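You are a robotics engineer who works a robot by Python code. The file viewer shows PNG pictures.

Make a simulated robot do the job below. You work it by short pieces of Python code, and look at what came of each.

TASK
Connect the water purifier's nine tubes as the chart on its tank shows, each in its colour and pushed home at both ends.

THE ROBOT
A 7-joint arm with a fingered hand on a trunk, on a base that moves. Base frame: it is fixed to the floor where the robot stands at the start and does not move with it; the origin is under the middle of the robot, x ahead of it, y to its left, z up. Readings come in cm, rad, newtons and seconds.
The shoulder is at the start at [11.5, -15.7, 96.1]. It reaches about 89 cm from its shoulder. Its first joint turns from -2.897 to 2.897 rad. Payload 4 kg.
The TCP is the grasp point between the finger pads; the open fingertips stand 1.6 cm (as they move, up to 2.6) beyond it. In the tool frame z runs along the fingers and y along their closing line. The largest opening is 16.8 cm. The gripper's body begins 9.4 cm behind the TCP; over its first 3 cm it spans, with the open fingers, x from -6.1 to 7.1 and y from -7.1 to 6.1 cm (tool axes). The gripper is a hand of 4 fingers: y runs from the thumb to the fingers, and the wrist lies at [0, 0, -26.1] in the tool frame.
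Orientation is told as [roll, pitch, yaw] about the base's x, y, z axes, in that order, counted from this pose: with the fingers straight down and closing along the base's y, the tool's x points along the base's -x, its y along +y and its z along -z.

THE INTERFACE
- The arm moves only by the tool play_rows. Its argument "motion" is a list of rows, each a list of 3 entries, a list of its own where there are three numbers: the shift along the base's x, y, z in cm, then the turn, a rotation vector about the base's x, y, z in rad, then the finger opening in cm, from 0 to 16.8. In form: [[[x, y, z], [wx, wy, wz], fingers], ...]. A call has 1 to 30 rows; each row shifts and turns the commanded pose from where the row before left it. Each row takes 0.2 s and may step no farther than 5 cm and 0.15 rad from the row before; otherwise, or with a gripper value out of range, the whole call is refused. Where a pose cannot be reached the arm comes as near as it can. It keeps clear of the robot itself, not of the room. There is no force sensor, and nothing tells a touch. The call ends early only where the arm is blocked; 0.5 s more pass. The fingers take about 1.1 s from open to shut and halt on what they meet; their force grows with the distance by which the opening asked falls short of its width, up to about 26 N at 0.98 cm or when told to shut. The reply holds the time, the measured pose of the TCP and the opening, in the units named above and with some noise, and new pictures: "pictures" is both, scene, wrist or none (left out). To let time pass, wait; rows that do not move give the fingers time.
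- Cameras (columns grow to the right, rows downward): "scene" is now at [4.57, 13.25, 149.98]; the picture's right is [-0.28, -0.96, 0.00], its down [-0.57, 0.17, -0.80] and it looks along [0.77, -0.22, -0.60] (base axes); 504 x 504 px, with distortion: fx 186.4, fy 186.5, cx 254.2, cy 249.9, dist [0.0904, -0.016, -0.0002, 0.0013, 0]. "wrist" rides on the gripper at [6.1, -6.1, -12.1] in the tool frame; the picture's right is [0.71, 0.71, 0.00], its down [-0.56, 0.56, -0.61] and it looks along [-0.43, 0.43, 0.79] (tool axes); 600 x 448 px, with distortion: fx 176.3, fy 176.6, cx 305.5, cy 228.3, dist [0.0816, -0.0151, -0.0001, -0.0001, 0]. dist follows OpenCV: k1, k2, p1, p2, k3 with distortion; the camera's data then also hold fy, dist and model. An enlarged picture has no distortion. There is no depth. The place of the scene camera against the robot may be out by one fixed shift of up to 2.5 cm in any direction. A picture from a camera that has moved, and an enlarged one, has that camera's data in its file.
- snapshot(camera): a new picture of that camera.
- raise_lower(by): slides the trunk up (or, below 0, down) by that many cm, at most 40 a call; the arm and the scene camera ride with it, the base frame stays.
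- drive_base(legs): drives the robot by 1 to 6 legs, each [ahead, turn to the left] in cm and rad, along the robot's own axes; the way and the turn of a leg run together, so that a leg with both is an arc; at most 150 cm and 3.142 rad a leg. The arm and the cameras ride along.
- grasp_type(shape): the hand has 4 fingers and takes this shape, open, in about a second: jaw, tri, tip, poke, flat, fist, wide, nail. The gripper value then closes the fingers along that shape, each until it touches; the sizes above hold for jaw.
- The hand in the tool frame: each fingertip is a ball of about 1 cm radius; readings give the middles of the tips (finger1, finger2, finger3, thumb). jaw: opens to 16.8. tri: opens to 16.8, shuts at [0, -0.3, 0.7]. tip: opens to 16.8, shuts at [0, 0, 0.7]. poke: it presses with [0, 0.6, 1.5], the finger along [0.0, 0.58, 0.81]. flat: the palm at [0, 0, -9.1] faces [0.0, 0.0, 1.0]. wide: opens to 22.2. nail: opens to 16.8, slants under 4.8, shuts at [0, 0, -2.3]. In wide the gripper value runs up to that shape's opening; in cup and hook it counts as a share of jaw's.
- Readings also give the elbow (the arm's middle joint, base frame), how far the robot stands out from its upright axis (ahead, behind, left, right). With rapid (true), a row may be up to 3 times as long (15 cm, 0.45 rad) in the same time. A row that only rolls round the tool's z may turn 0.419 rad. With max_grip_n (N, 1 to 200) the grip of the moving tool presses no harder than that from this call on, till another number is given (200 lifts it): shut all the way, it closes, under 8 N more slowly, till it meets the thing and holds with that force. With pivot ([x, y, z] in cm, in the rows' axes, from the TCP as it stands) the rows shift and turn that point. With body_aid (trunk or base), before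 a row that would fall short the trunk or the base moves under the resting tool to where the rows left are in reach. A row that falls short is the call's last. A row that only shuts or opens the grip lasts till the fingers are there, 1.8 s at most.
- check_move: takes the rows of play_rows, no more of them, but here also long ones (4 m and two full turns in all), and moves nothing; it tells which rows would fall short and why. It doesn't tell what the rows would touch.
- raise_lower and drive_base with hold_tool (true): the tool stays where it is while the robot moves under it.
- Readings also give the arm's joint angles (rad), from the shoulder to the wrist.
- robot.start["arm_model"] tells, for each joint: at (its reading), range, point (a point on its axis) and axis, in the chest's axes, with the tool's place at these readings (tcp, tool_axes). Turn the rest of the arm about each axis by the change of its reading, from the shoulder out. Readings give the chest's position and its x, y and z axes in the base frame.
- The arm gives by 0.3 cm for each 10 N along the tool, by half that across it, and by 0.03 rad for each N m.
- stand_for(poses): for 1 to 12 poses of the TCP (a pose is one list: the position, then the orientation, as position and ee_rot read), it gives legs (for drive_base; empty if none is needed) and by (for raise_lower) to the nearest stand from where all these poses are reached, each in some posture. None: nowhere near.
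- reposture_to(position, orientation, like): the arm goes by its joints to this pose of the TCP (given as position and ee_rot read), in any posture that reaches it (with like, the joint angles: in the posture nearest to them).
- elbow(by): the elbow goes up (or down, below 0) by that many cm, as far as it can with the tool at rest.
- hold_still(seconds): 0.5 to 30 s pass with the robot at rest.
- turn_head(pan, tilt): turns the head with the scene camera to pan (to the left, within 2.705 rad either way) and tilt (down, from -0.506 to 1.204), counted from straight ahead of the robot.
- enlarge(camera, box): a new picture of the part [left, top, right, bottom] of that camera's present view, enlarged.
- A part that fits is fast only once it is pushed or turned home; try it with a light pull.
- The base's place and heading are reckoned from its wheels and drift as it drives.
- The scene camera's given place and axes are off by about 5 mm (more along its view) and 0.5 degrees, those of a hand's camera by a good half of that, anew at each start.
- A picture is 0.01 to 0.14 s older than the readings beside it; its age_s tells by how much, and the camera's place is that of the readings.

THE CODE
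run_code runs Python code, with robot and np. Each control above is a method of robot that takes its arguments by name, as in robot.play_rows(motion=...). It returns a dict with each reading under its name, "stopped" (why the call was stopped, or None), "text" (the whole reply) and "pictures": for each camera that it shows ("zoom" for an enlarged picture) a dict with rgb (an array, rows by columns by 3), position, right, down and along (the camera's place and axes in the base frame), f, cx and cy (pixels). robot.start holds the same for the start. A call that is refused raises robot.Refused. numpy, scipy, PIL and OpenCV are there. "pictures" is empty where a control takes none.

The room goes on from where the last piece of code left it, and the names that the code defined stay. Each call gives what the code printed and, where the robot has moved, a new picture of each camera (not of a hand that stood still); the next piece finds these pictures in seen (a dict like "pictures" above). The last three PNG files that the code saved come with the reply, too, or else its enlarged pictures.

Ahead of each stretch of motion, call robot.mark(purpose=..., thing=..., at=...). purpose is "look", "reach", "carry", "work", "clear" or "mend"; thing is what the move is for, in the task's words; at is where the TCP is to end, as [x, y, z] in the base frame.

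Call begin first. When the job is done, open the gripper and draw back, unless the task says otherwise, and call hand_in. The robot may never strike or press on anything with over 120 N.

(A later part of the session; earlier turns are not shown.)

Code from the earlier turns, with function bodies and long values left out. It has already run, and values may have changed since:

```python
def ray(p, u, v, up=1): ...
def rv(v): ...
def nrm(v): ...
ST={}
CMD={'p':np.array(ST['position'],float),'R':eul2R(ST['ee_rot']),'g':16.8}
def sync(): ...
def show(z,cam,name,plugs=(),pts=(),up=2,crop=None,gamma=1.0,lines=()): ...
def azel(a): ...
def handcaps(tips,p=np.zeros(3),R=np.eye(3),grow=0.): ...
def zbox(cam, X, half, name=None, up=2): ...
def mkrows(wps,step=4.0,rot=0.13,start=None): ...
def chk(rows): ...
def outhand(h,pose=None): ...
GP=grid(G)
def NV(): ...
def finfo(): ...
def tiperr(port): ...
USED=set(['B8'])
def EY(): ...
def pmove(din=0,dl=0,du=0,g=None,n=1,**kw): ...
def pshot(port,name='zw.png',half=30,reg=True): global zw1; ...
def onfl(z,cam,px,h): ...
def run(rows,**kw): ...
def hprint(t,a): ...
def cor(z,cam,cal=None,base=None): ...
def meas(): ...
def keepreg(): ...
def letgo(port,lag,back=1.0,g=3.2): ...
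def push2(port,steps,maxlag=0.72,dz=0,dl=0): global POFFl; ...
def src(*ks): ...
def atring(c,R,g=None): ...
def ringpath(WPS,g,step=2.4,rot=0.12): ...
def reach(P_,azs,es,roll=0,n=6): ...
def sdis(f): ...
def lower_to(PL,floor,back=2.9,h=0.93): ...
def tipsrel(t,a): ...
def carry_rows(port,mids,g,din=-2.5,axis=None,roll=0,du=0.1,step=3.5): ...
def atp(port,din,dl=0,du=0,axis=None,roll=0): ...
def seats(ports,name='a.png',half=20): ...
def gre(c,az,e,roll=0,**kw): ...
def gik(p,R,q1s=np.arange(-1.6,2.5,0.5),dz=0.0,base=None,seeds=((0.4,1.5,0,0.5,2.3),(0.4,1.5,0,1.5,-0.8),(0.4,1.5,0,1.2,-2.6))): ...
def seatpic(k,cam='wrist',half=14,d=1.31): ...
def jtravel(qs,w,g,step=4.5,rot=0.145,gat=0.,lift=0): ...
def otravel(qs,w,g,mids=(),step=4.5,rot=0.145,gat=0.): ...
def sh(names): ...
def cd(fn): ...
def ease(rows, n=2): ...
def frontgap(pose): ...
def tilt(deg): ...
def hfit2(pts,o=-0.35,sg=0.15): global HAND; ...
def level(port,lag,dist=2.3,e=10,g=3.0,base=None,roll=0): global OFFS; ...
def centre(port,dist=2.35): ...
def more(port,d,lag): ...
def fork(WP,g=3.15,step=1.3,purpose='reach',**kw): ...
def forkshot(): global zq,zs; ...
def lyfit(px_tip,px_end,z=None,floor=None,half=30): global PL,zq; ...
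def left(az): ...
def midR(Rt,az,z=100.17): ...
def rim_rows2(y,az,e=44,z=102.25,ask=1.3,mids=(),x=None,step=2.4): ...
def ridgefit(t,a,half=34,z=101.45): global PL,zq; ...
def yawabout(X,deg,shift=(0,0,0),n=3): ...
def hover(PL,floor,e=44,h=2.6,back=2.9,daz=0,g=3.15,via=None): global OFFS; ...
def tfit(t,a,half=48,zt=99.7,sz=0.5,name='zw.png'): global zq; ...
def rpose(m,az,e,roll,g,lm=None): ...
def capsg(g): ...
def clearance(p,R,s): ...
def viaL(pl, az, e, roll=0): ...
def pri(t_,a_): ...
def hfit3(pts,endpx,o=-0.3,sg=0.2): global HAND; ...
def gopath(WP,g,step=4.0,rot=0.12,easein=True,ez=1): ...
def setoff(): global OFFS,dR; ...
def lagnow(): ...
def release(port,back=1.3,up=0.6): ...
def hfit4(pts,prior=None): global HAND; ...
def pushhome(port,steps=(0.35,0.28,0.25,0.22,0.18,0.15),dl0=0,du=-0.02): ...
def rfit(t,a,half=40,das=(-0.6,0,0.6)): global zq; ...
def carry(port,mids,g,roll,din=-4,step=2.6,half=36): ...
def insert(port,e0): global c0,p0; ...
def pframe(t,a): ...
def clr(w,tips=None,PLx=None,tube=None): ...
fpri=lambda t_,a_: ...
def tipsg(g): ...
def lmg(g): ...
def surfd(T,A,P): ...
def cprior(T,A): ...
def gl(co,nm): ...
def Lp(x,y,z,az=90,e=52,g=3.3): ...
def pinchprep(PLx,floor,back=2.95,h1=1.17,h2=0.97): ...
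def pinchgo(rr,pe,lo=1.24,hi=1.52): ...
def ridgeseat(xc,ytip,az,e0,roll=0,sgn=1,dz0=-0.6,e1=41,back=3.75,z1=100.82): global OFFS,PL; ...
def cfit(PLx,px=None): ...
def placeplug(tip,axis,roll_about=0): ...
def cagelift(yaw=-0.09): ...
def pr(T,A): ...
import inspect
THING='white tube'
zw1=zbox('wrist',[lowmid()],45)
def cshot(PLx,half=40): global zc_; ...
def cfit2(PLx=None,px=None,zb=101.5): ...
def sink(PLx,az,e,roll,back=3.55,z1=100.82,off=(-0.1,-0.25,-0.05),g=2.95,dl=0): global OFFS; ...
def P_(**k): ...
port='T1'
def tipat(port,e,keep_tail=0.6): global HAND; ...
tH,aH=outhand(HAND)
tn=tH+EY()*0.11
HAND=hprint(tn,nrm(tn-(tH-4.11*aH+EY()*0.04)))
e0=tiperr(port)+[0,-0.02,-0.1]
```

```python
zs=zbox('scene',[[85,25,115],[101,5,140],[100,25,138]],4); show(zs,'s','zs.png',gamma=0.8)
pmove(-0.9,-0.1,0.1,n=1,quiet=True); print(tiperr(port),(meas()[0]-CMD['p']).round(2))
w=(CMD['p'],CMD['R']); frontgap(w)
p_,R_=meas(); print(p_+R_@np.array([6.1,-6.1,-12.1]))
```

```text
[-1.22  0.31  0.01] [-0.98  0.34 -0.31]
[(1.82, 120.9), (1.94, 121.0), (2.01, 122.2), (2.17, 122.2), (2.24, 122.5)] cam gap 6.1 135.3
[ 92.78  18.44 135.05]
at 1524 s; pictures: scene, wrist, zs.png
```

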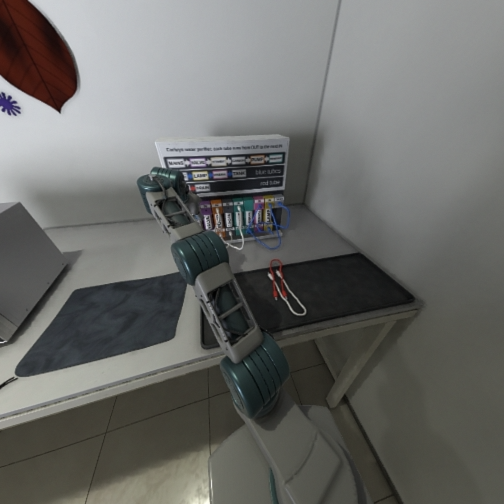

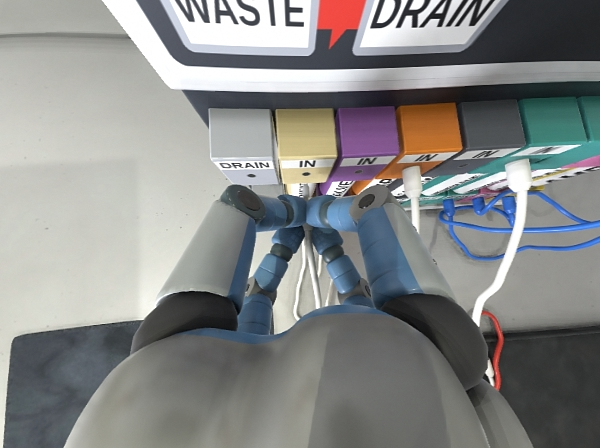

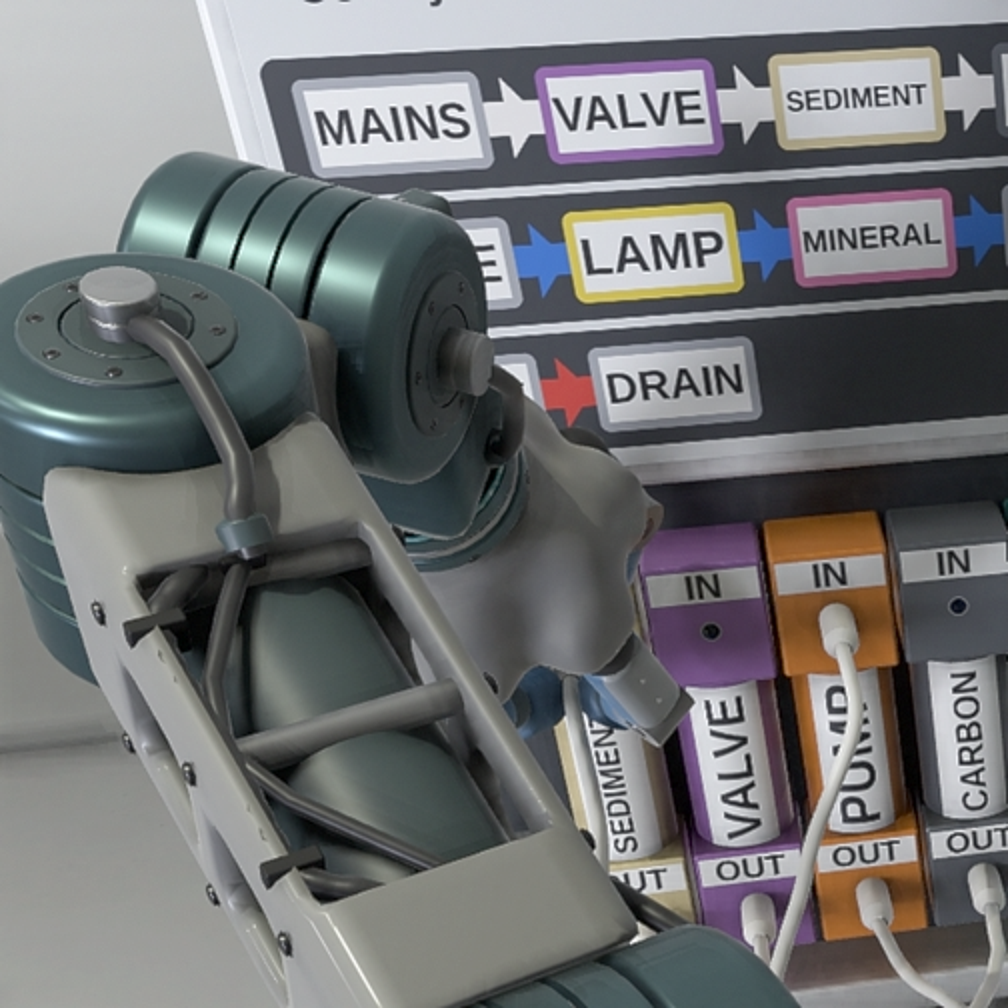

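```python
sync(); setoff(); print(ST['arm_joints'] if 'arm_joints' in ST else ST.keys())
r=robot.check_move(motion=[[(NV()*0.5).tolist(),[0,0,0],0.7]]*6); print(r['text'][:900])
```

```text
dict_keys(['position', 'ee_rot', 'gripper_width', 'fingertips', 'joint angles', 'robot x, y, heading', 'chest position', 'chest axes', 'elbow', 'shape', 'trunk travel left (down, up)', 't'])
would fall short: row 3, 4, 5, 6 (row 3: the arm can't take that pose from this posture; short by 0.4 cm and 0.0 rad; no clear posture reaches the last pose from here; it does with the base 10.0 cm ahead and 0.0 to the left; it does with the tool turned by [0.105, -0.192, 0.14] rad about the base axes; with body_aid the robot looks for a place from which the rows are in reach)
fingertips at the last pose, as now bent (base frame): [[98.9, 16.3, 120.8], [97.8, 15.9, 119.2], [98.0, 18.1, 119.2], [99.1, 17.7, 120.6]]
at 1525 s; pictures: scene, wrist
```

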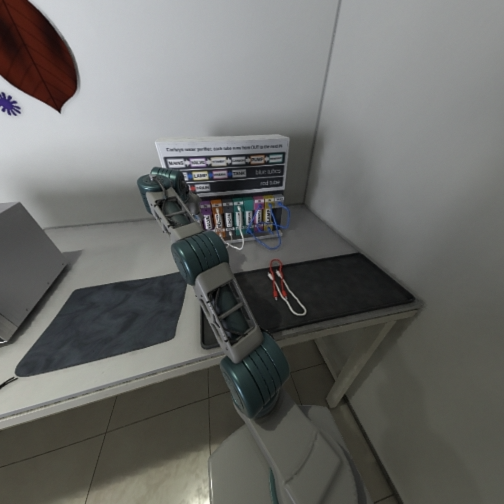

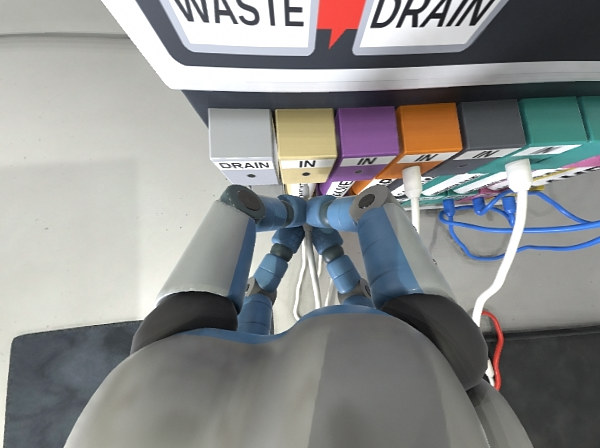

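```python
pshot(port,half=34)
tH,aH=outhand(HAND); C=cor(zw1,'w')['position']; v=nrm(tH-C)
tn=tH-v*0.3; HAND=hprint(tn,nrm(tn-(tH-4.11*aH-v*0.1)))
for tl,yw,rl in ((2,0,0),(2,0,8),(2,0,-8),(5,0,0),(5,3,0),(5,3,8),(5,3,-8),(7,3,0),(2,0,-16),(2,0,16)):
    ax=rv(np.array([0,0,np.radians(yw)]))@tilt(tl)
    w0=atp(port,-0.8,0,0,ax,rl); w1=atp(port,2.1,0,0,ax,rl)
    rows=mkrows([(w0[0],w0[1],0.7),(w1[0],w1[1],0.7)],step=0.5,rot=0.1)
    r=robot.check_move(motion=rows[:30]); print(tl,yw,rl,len(rows),r['text'][:60])
```

```text
reg ['T1', 'T0'] [-0.01 -0.07 -0.02] sd [0.03 0.01 0.06] rms 0.29
tip-port [-1.18  0.13  0.07]
back 3.89 left 0.12 up -0.12 tip uwz [1.82 0.05 3.13] theta 46.7 lat 3.9
2 0 0 8 would fall short: row 5, 7 (row 5: the arm can't take that p
2 0 8 8 every row is in reach
fingertips at the last pose, as now be
2 0 -8 8 would fall short: row 2, 4, 5, 7 (row 2: the arm can't take 
5 0 0 8 every row is in reach
fingertips at the last pose, as now be
5 3 0 8 every row is in reach
fingertips at the last pose, as now be
5 3 8 8 every row is in reach
fingertips at the last pose, as now be
5 3 -8 8 every row is in reach
fingertips at the last pose, as now be
7 3 0 8 every row is in reach
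fingertips at the last pose, as now be
2 0 -16 9 would fall short: row 2, 3, 5, 7 (row 2: the arm can't take 
2 0 16 9 every row is in reach
fingertips at the last pose, as now be
at 1525 s; pictures: scene, wrist, zw.png
```

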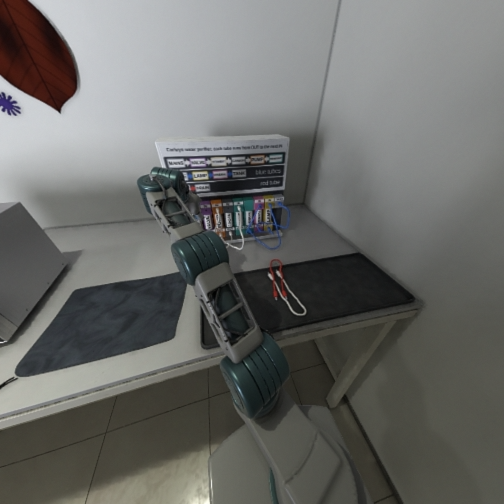

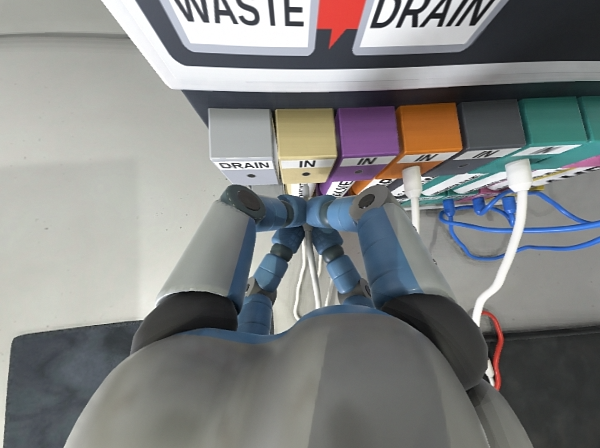

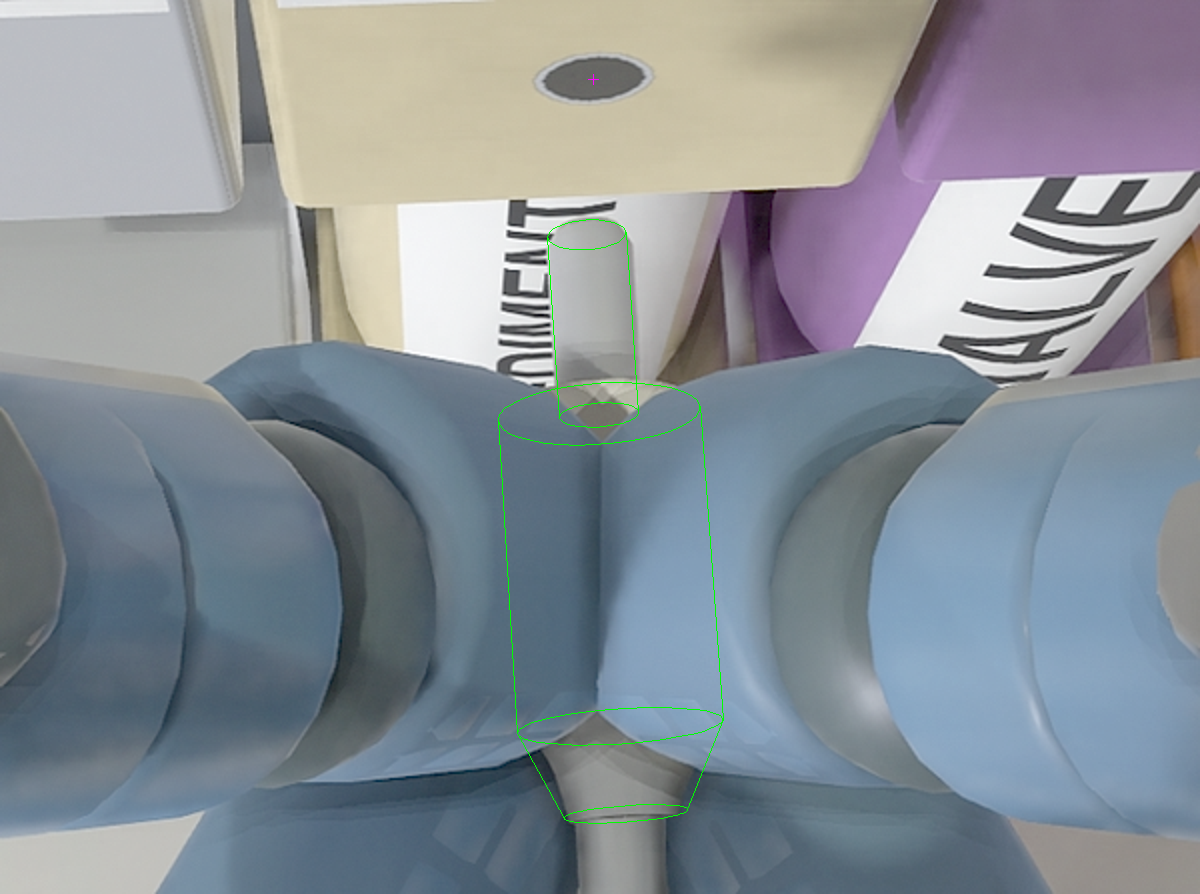

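```python
ROLL=10; AX=rv(np.array([0,0,np.radians(1)]))@tilt(3)
w=atp(port,-0.7,0,0.03,AX,ROLL); rows=ease(mkrows([(w[0],w[1],0.7)],step=1.0,rot=0.06),1)
for r_ in rows: r_[2]=0.7
if 'every row' in chk(rows+[[(NV()*0.7).tolist(),[0,0,0],0.7]]*4)['text']:
    run(rows,max_grip_n=14); finfo(); pshot(port,half=30)
```

```text
9 rows: every row is in reach
t 1526.1 stop None cmd [ 95.88  16.83 120.05] read-cmd [ 0.04 -0.19 -0.13] g 1.77 q [-0.26 -0.07  0.45  1.05  0.34  0.83  2.47]
   err [ 0.12 -0.1  -0.15] [-0.01 -0.    0.  ]
g 1.77 tips(u,w,z): cam side [ 0.73 -0.64  0.23] [0.7  0.67 0.29] far side [-1.15 -1.21  0.53] [-1.04  1.04  0.55] z world [120.19 118.58 118.87 120.26]
reg ['T1', 'T0'] [-0.1  -0.02  0.01] sd [0.03 0.01 0.06] rms 0.41
tip-port [-0.68 -0.11 -0.11]
at 1526 s; pictures: scene, wrist, zw.png
```

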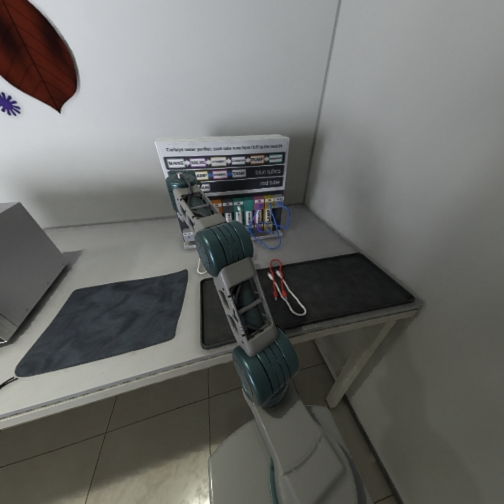

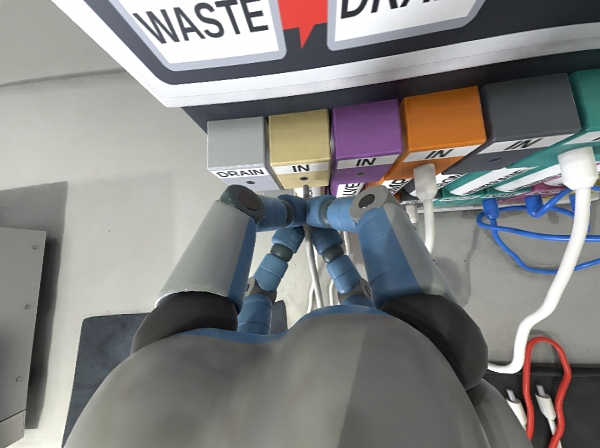

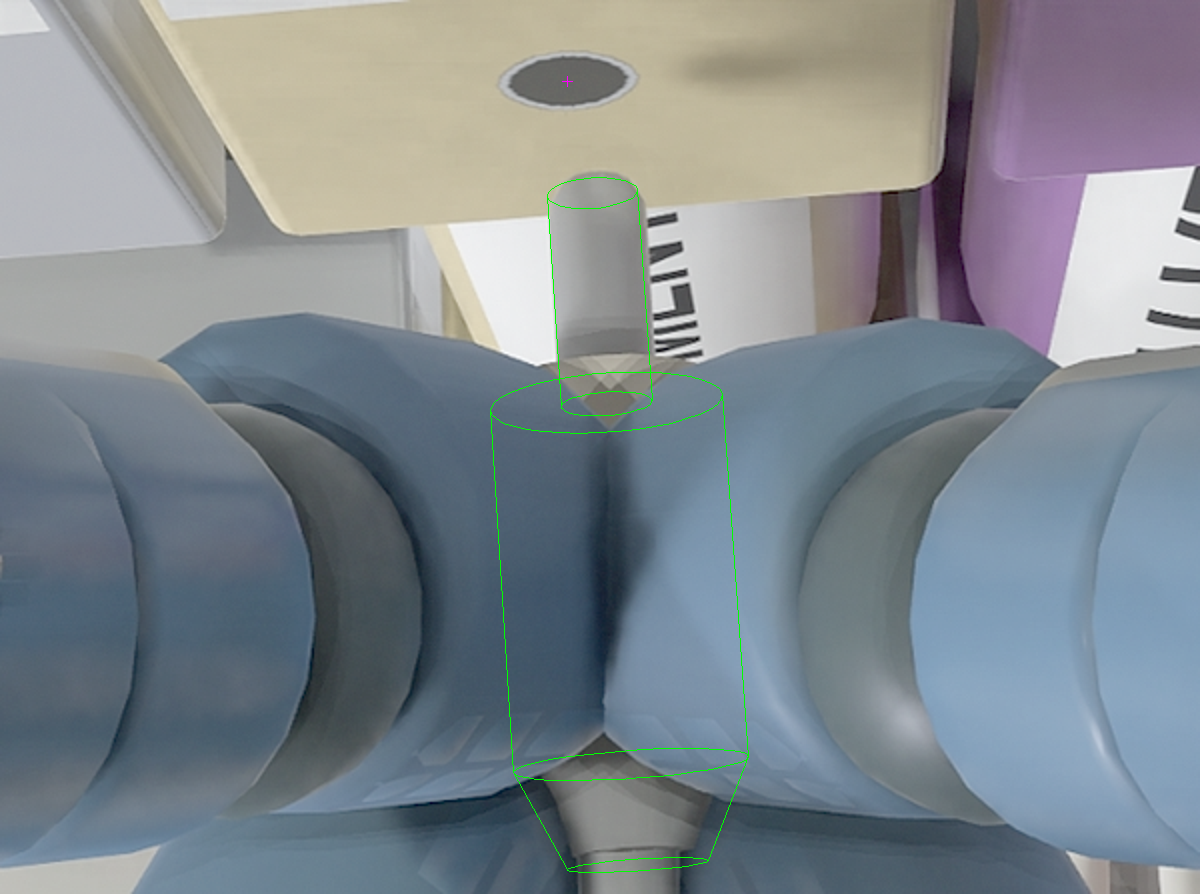

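```python
tH,aH=outhand(HAND); HAND=hprint(tH+aH*0.08-EY()*0.03,aH)
e0=tiperr(port)
if insert(port,e0): pushhome(port)
```

```text
back 3.97 left 0.17 up -0.10 tip uwz [1.88 0.02 3.18] theta 46.7 lat 3.9
reg: no holes
tip [-0.09 -0.04  0.07] lag [ 0.02 -0.16 -0.06] g 1.77
   cmd 0.50 adv 0.51
reg: no holes
tip [ 0.35 -0.01  0.03] lag [ 0.06 -0.15 -0.05] g 1.77
   cmd 0.90 adv 0.95
reg: no holes
tip [0.57 0.02 0.  ] lag [-0.13 -0.11 -0.04] g 1.77
   cmd 1.32 adv 1.17
reg: no holes
tip [0.78 0.16 0.13] lag [-0.26  0.02  0.11] g 1.77
   cmd 1.67 adv 1.39
reg: no holes
tip [0.87 0.11 0.14] lag [-0.45 -0.02  0.14] g 1.77
   cmd 1.95 adv 1.48
reg: no holes
tip [0.98 0.22 0.03] lag [-0.59  0.1   0.07] g 1.79
   cmd 2.20 adv 1.59
reg: no holes
tip [ 1.06  0.04 -0.07] lag [-0.73 -0.08  0.  ] g 1.8
   cmd 2.42 adv 1.67
reg: no holes
tip [ 0.97  0.07 -0.03] lag [-1.   -0.03  0.06] g 1.81
   cmd 2.60 adv 1.58
tip-port [ 0.97  0.07 -0.03]
g 1.81 tips(u,w,z): cam side [ 0.73 -0.64  0.23] [0.7  0.67 0.29] far side [-1.28 -1.31  0.57] [-1.04  1.04  0.55] z world [120.32 118.6  119.01 120.39]
at 1531 s; pictures: scene, wrist, zw.png
```

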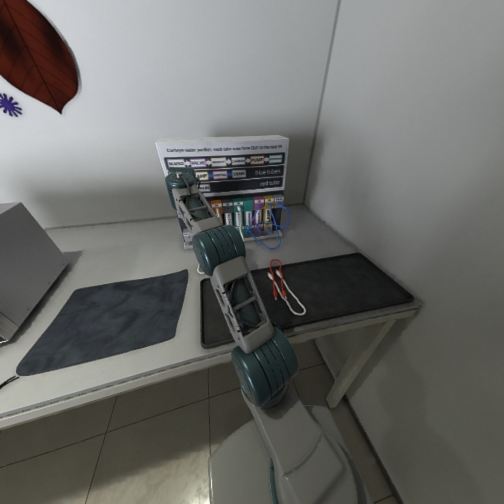

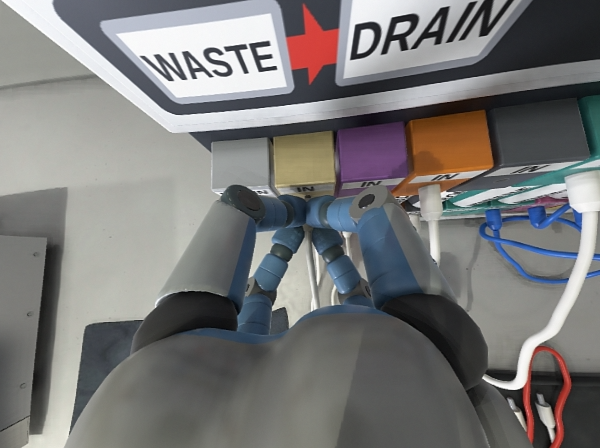

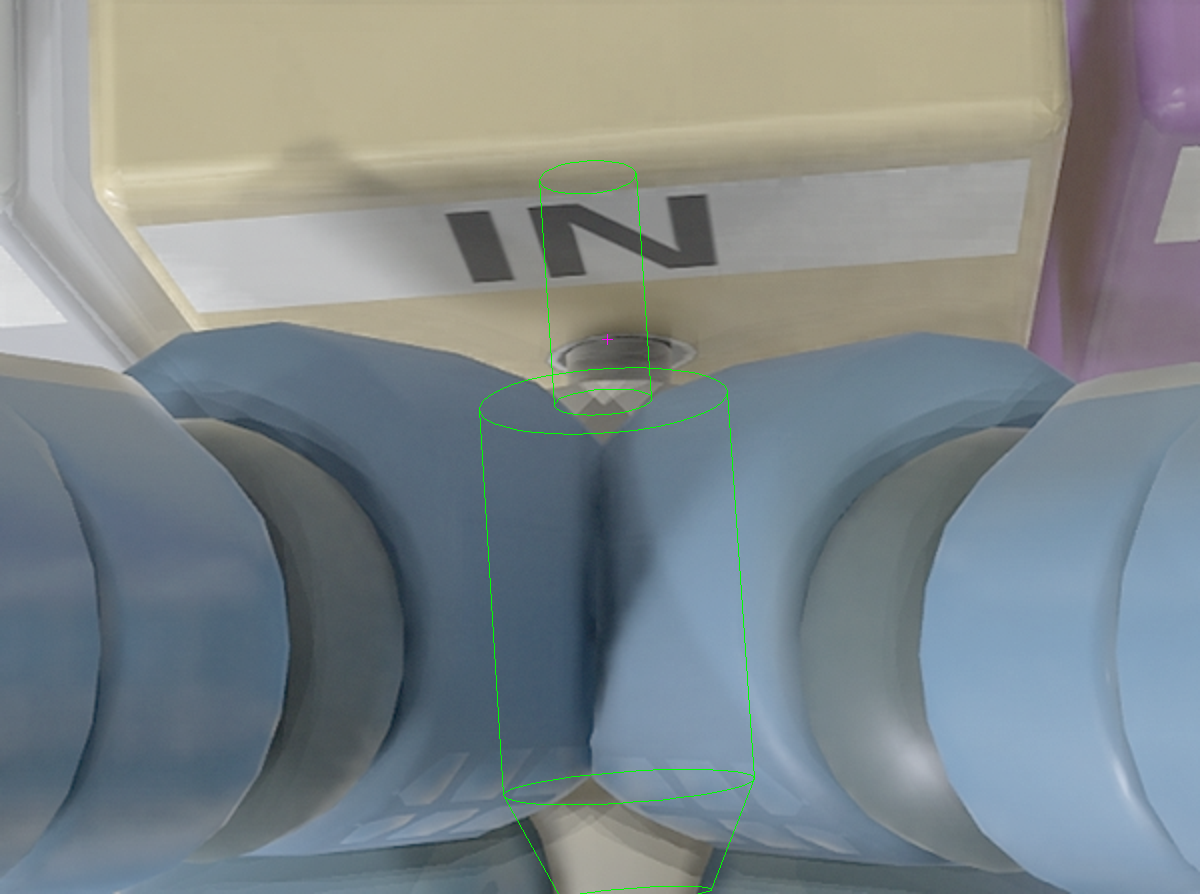

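```python
pa=meas()[0]; pmove(-0.5,0,0,n=1,quiet=True); keepreg(); print((meas()[0]-pa)@NV(),(meas()[0]-CMD['p']).round(2))
pshot(port,half=28,reg=False)
```

```text
0.1096591560131361 [-0.39 -0.01  0.08]
tip-port [1.09 0.11 0.02]
at 1532 s; pictures: scene, wrist, zw.png
```

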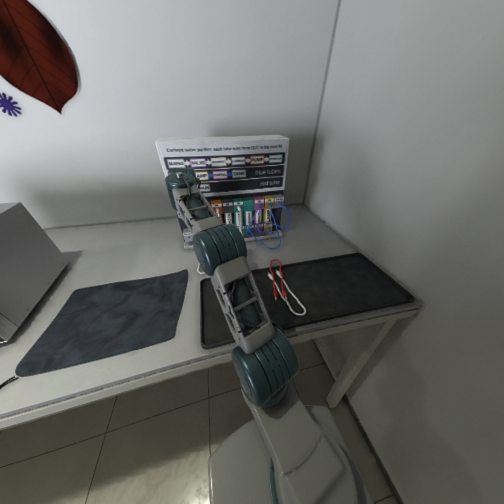

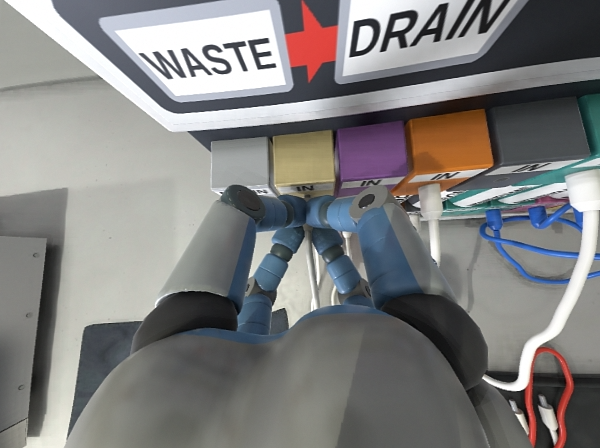

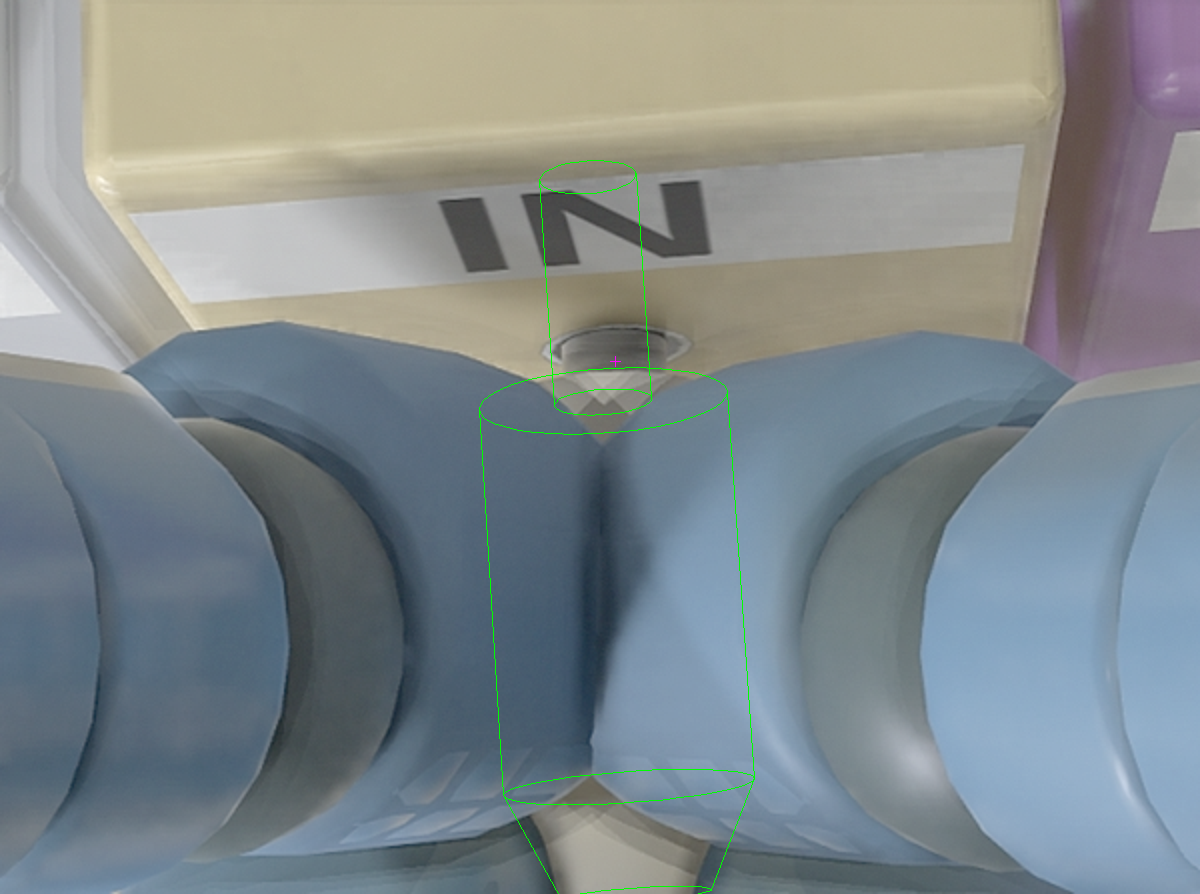

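```python
r=level(port,0.33,dist=2.55,e=10,g=3.0,base=(0,-0.1,-0.05)); print(r)
```

```text
t 1535.1 stop None cmd [ 96.9   16.87 119.32] read-cmd [-0.18 -0.12 -0.02] g 2.95 q [-0.24 -0.23  0.32  1.77  0.53 -0.28  2.61]
   err [-0.   -0.19  0.09] [-0.01 -0.    0.  ]
reg ['T4'] [ 0.03  0.03 -0.01] sd [0.06 0.07 0.06] rms 0.2
ring [-2.47 -0.    0.12]
T1 depth 0.98 gap 0.33
0.9809387598785896
at 1535 s; pictures: scene, wrist, zw.png
```

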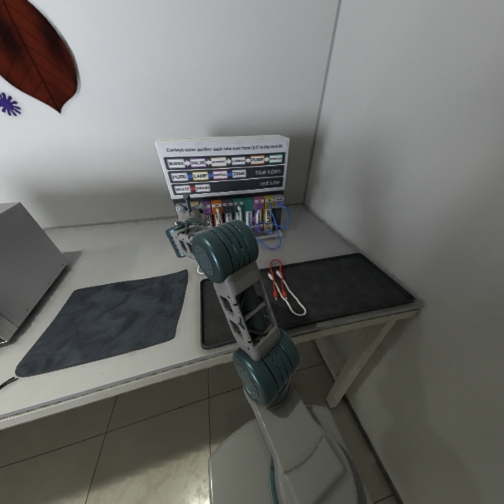

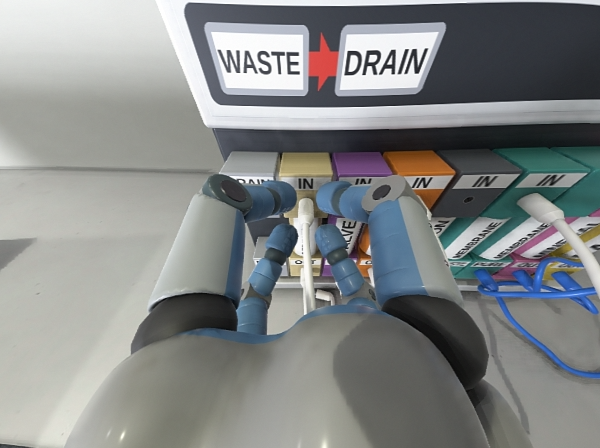

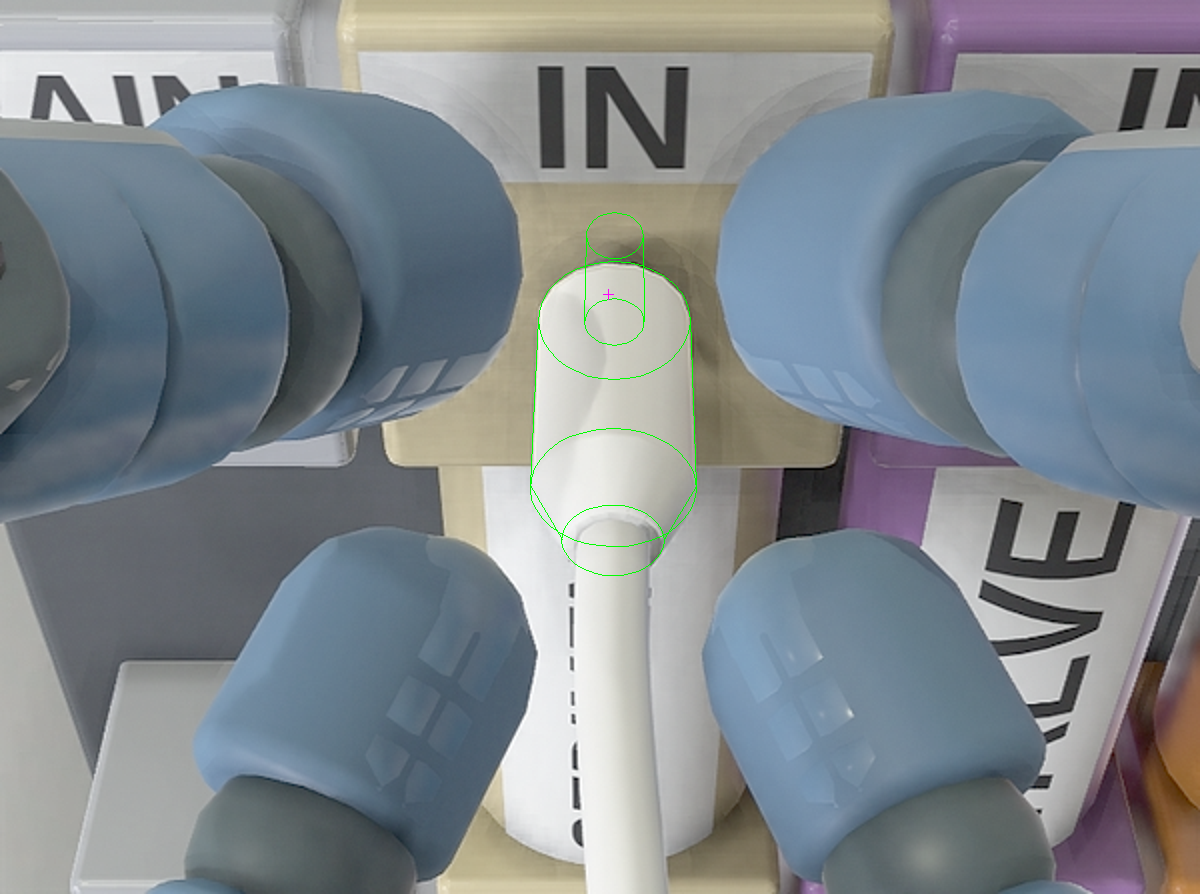

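```python
centre(port,2.45)
lag=push2(port,(0.4,0.25,0.2,0.18,0.15,0.15),maxlag=0.8)
zw1=zbox('wrist',[GP[port]-NV()*1.5],30); show(zw1,'w','zw.png',gamma=0.6)
```

```text
ring [-2.43  0.06 -0.27] g 0.77
cmd 0.40 adv 0.13 lag 0.27 ring [-2.33  0.13 -0.19] g 0.88
cmd 0.65 adv 0.15 lag 0.50 ring [-2.31  0.14 -0.18] g 0.87
cmd 0.85 adv 0.24 lag 0.61 ring [-2.22  0.1  -0.14] g 0.91
cmd 1.03 adv 0.44 lag 0.59 ring [-2.02  0.2  -0.15] g 0.9
cmd 1.18 adv 0.55 lag 0.63 ring [-1.91  0.14 -0.11] g 0.9
cmd 1.33 adv 0.55 lag 0.78 ring [-1.9   0.15 -0.12] g 0.91
at 1540 s; pictures: scene, wrist, zw.png
```

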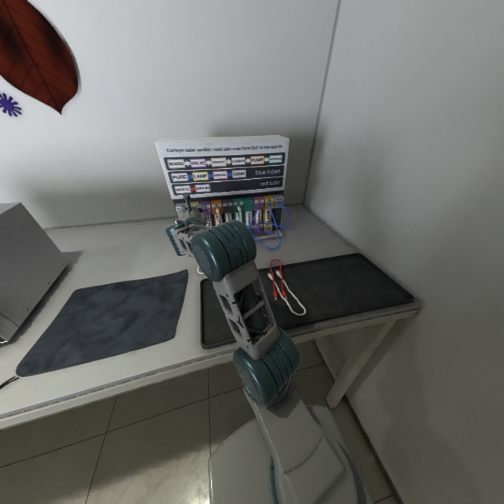

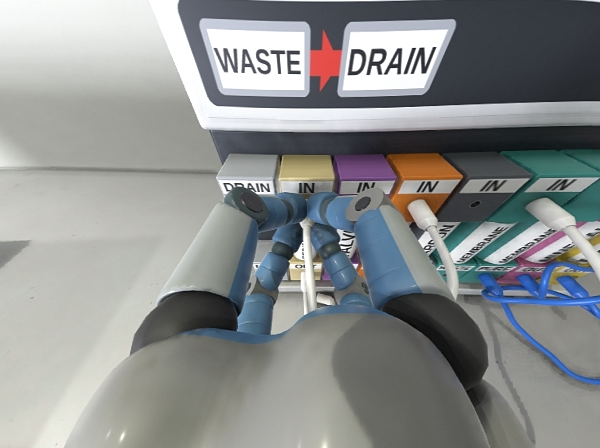

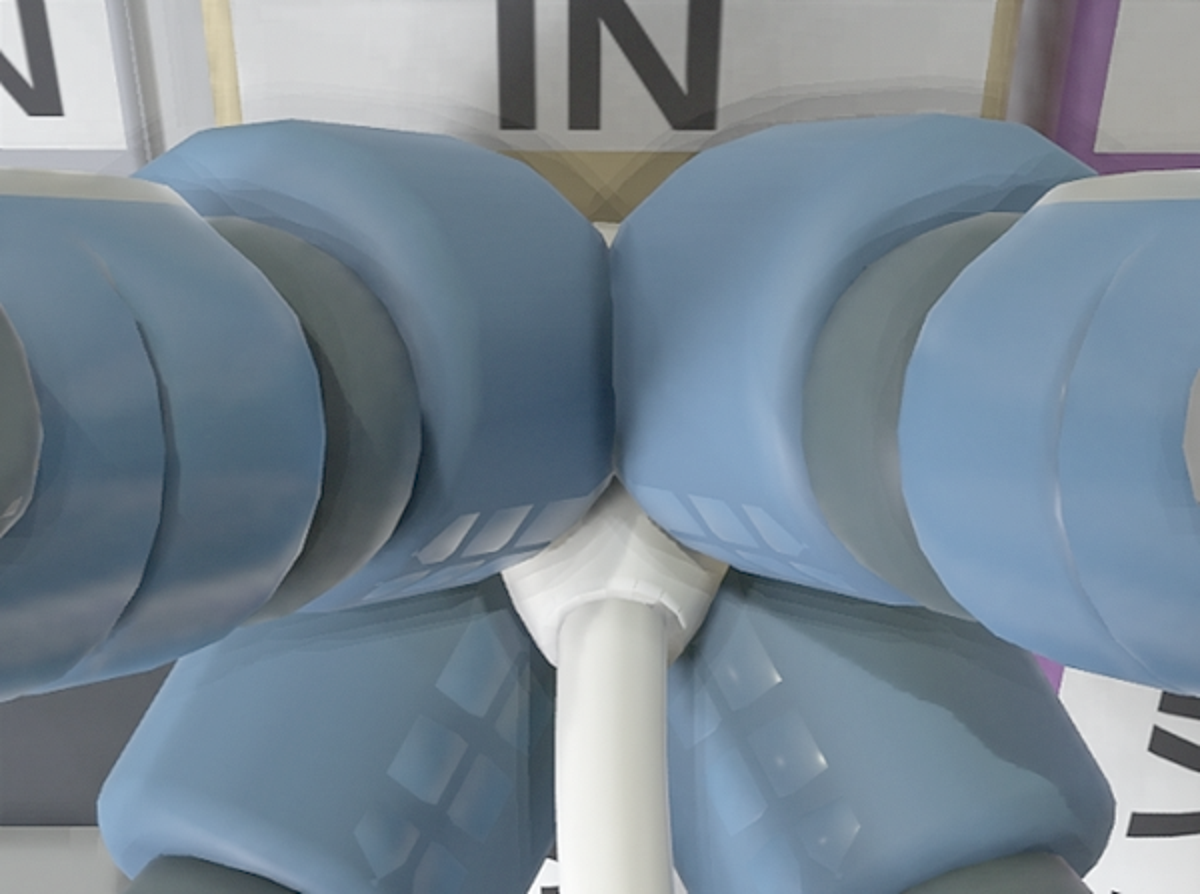

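```python
lag=more(port,0.12,lag)
print(letgo(port,lag))
```

```text
adv 0.02 lag 0.88
reg ['T4'] [ 0.06 -0.01  0.1 ] sd [0.07 0.08 0.06] rms 0.56
T1 depth 1.33 gap -0.02
1.3318893420179654
at 1545 s; pictures: scene, wrist, zw.png
```

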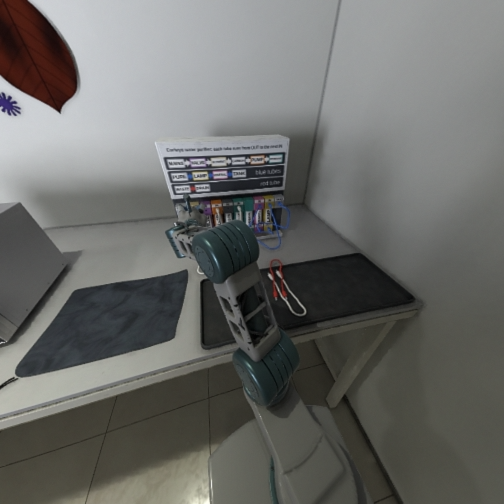

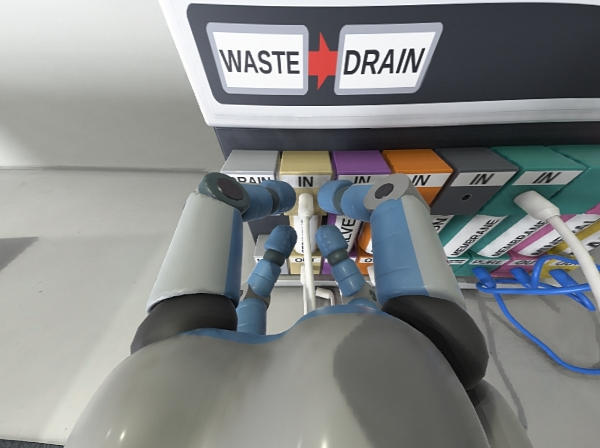

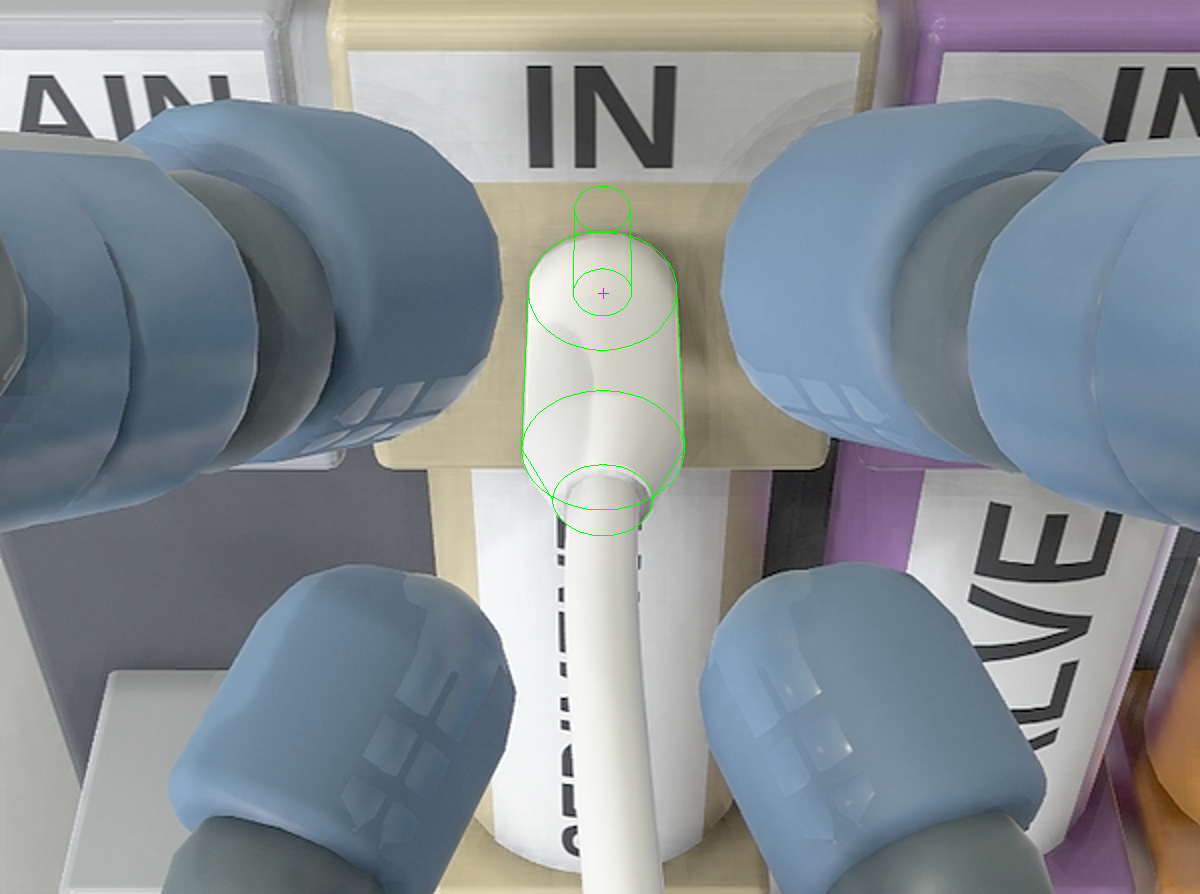

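```python
USED.add('T1'); setoff(); p=CMD['p'].copy()
WP=[(p+[-1.6,0.1,0.9],0,10),(p+[-3.5,0.3,3.6],0,12),(p+[-9,3,6],5,22),((79,25,121),25,38)]
rows,ok=gopath(WP,3.2,step=3.0); print(ok,len(rows))
if ok:
    robot.mark(purpose='clear',thing=THING,at=[79,25,121]); run(rows)
zs=zbox('scene',[[76,5,99.5],[101,24,99.5],[100,16,121]],6); show(zs,'s','zs.png',gamma=0.7)
zw1=zbox('wrist',[[78,5,99.5],[101,24,99.5],[100,5,99]],10); show(zw1,'w','zw.png',gamma=0.7)
```

```text
11 rows: every row is in reach
True 11
t 1547.6 stop None cmd [ 79.  25. 121.] read-cmd [-0.1  -0.2   0.04] g 3.39 q [-0.16 -0.37 -0.19  1.89  0.1   0.54  2.36]
   err [ 0.01 -0.03  0.02] [-0.01 -0.01 -0.  ]
at 1548 s; pictures: scene, wrist, zs.png, zw.png
```

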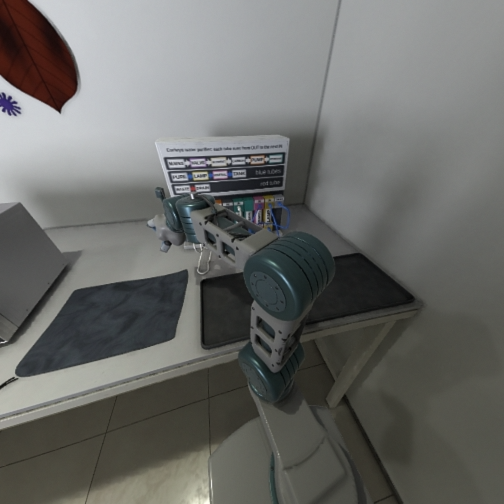

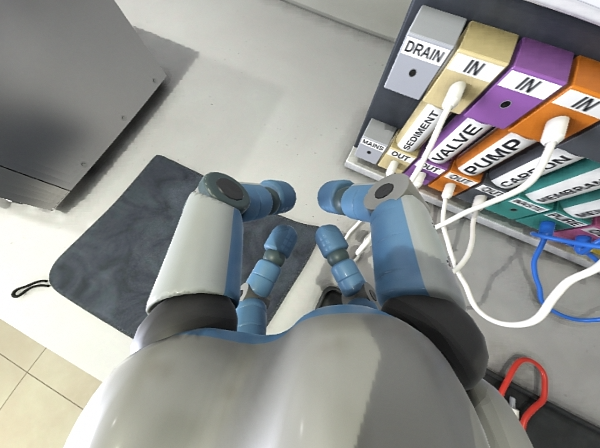

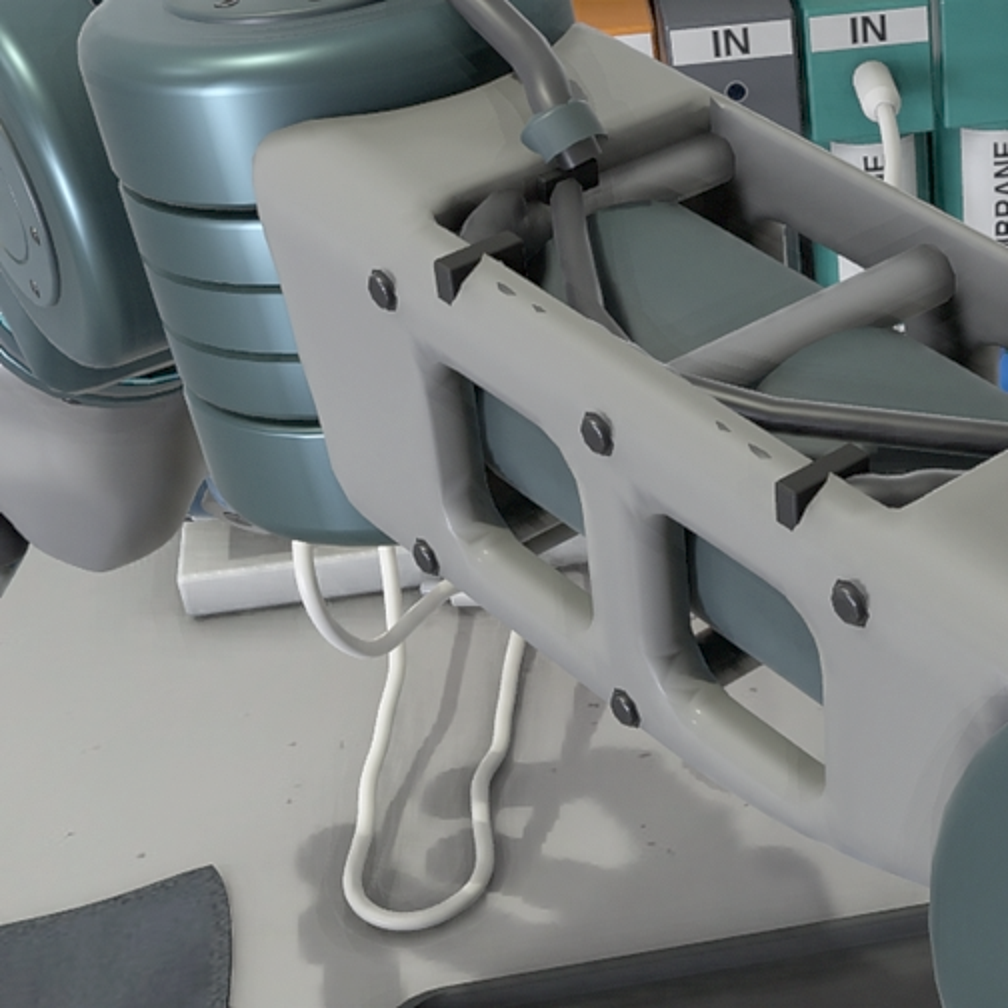

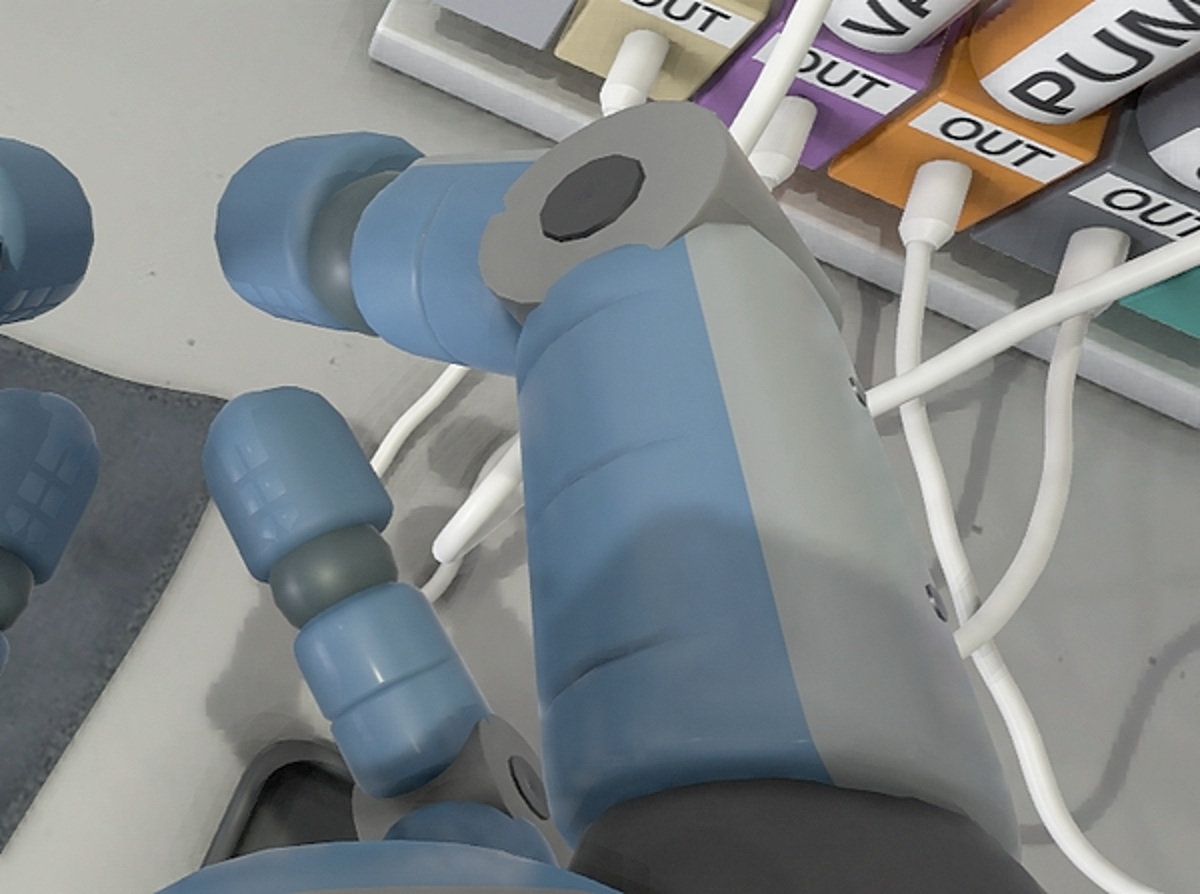

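```python
C=onfl(zs,'s',[(388,560,104),(396,670,101),(375,770,99.7),(358,840,99.45),(352,890,99.42),(375,918,99.42),(410,922,99.42),(455,908,99.42),(483,875,99.42),(480,810,99.42),(485,775,99.42),(498,745,99.42),(510,665,99.42),(520,632,99.5)],99.42); print(C)
pts=np.vstack([GP['B1']-NV()*2.8,C,[98.1,12.2,99.8]]); print(np.linalg.norm(np.diff(pts,axis=0),axis=1).sum())
def tri2(z1,c1,p1,z2,c2,p2):
    o1,d1=ray(cor(z1,c1),*p1,2); o2,d2=ray(cor(z2,c2),*p2,2)
    s=np.linalg.lstsq(np.c_[d1,-d2],o2-o1,rcond=None)[0]; A=o1+s[0]*d1; B=o2+s[1]*d2; return (A+B)/2,np.linalg.norm(A-B)
print(tri2(zs,'s',(368,652),zw1,'w',(440,558)))
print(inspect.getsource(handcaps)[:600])
```

```text
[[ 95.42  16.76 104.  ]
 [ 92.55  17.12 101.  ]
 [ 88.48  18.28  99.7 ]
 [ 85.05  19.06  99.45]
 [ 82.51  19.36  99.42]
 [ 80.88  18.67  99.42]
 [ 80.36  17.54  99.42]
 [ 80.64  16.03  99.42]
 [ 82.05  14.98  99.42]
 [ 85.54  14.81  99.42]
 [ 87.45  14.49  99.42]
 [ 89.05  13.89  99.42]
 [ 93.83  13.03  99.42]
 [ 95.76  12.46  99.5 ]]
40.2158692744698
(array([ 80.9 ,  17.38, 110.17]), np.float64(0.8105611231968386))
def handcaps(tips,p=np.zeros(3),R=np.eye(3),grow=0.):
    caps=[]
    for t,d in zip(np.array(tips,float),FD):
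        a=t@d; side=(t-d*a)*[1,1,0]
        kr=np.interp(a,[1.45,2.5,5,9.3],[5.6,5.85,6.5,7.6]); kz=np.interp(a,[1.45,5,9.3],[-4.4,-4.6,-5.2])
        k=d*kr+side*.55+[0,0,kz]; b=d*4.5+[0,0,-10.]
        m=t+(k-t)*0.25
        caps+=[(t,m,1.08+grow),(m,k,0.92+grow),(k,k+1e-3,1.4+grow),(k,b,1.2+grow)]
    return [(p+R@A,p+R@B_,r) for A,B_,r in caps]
at 1548 s; pictures: none, as the robot has not moved
```

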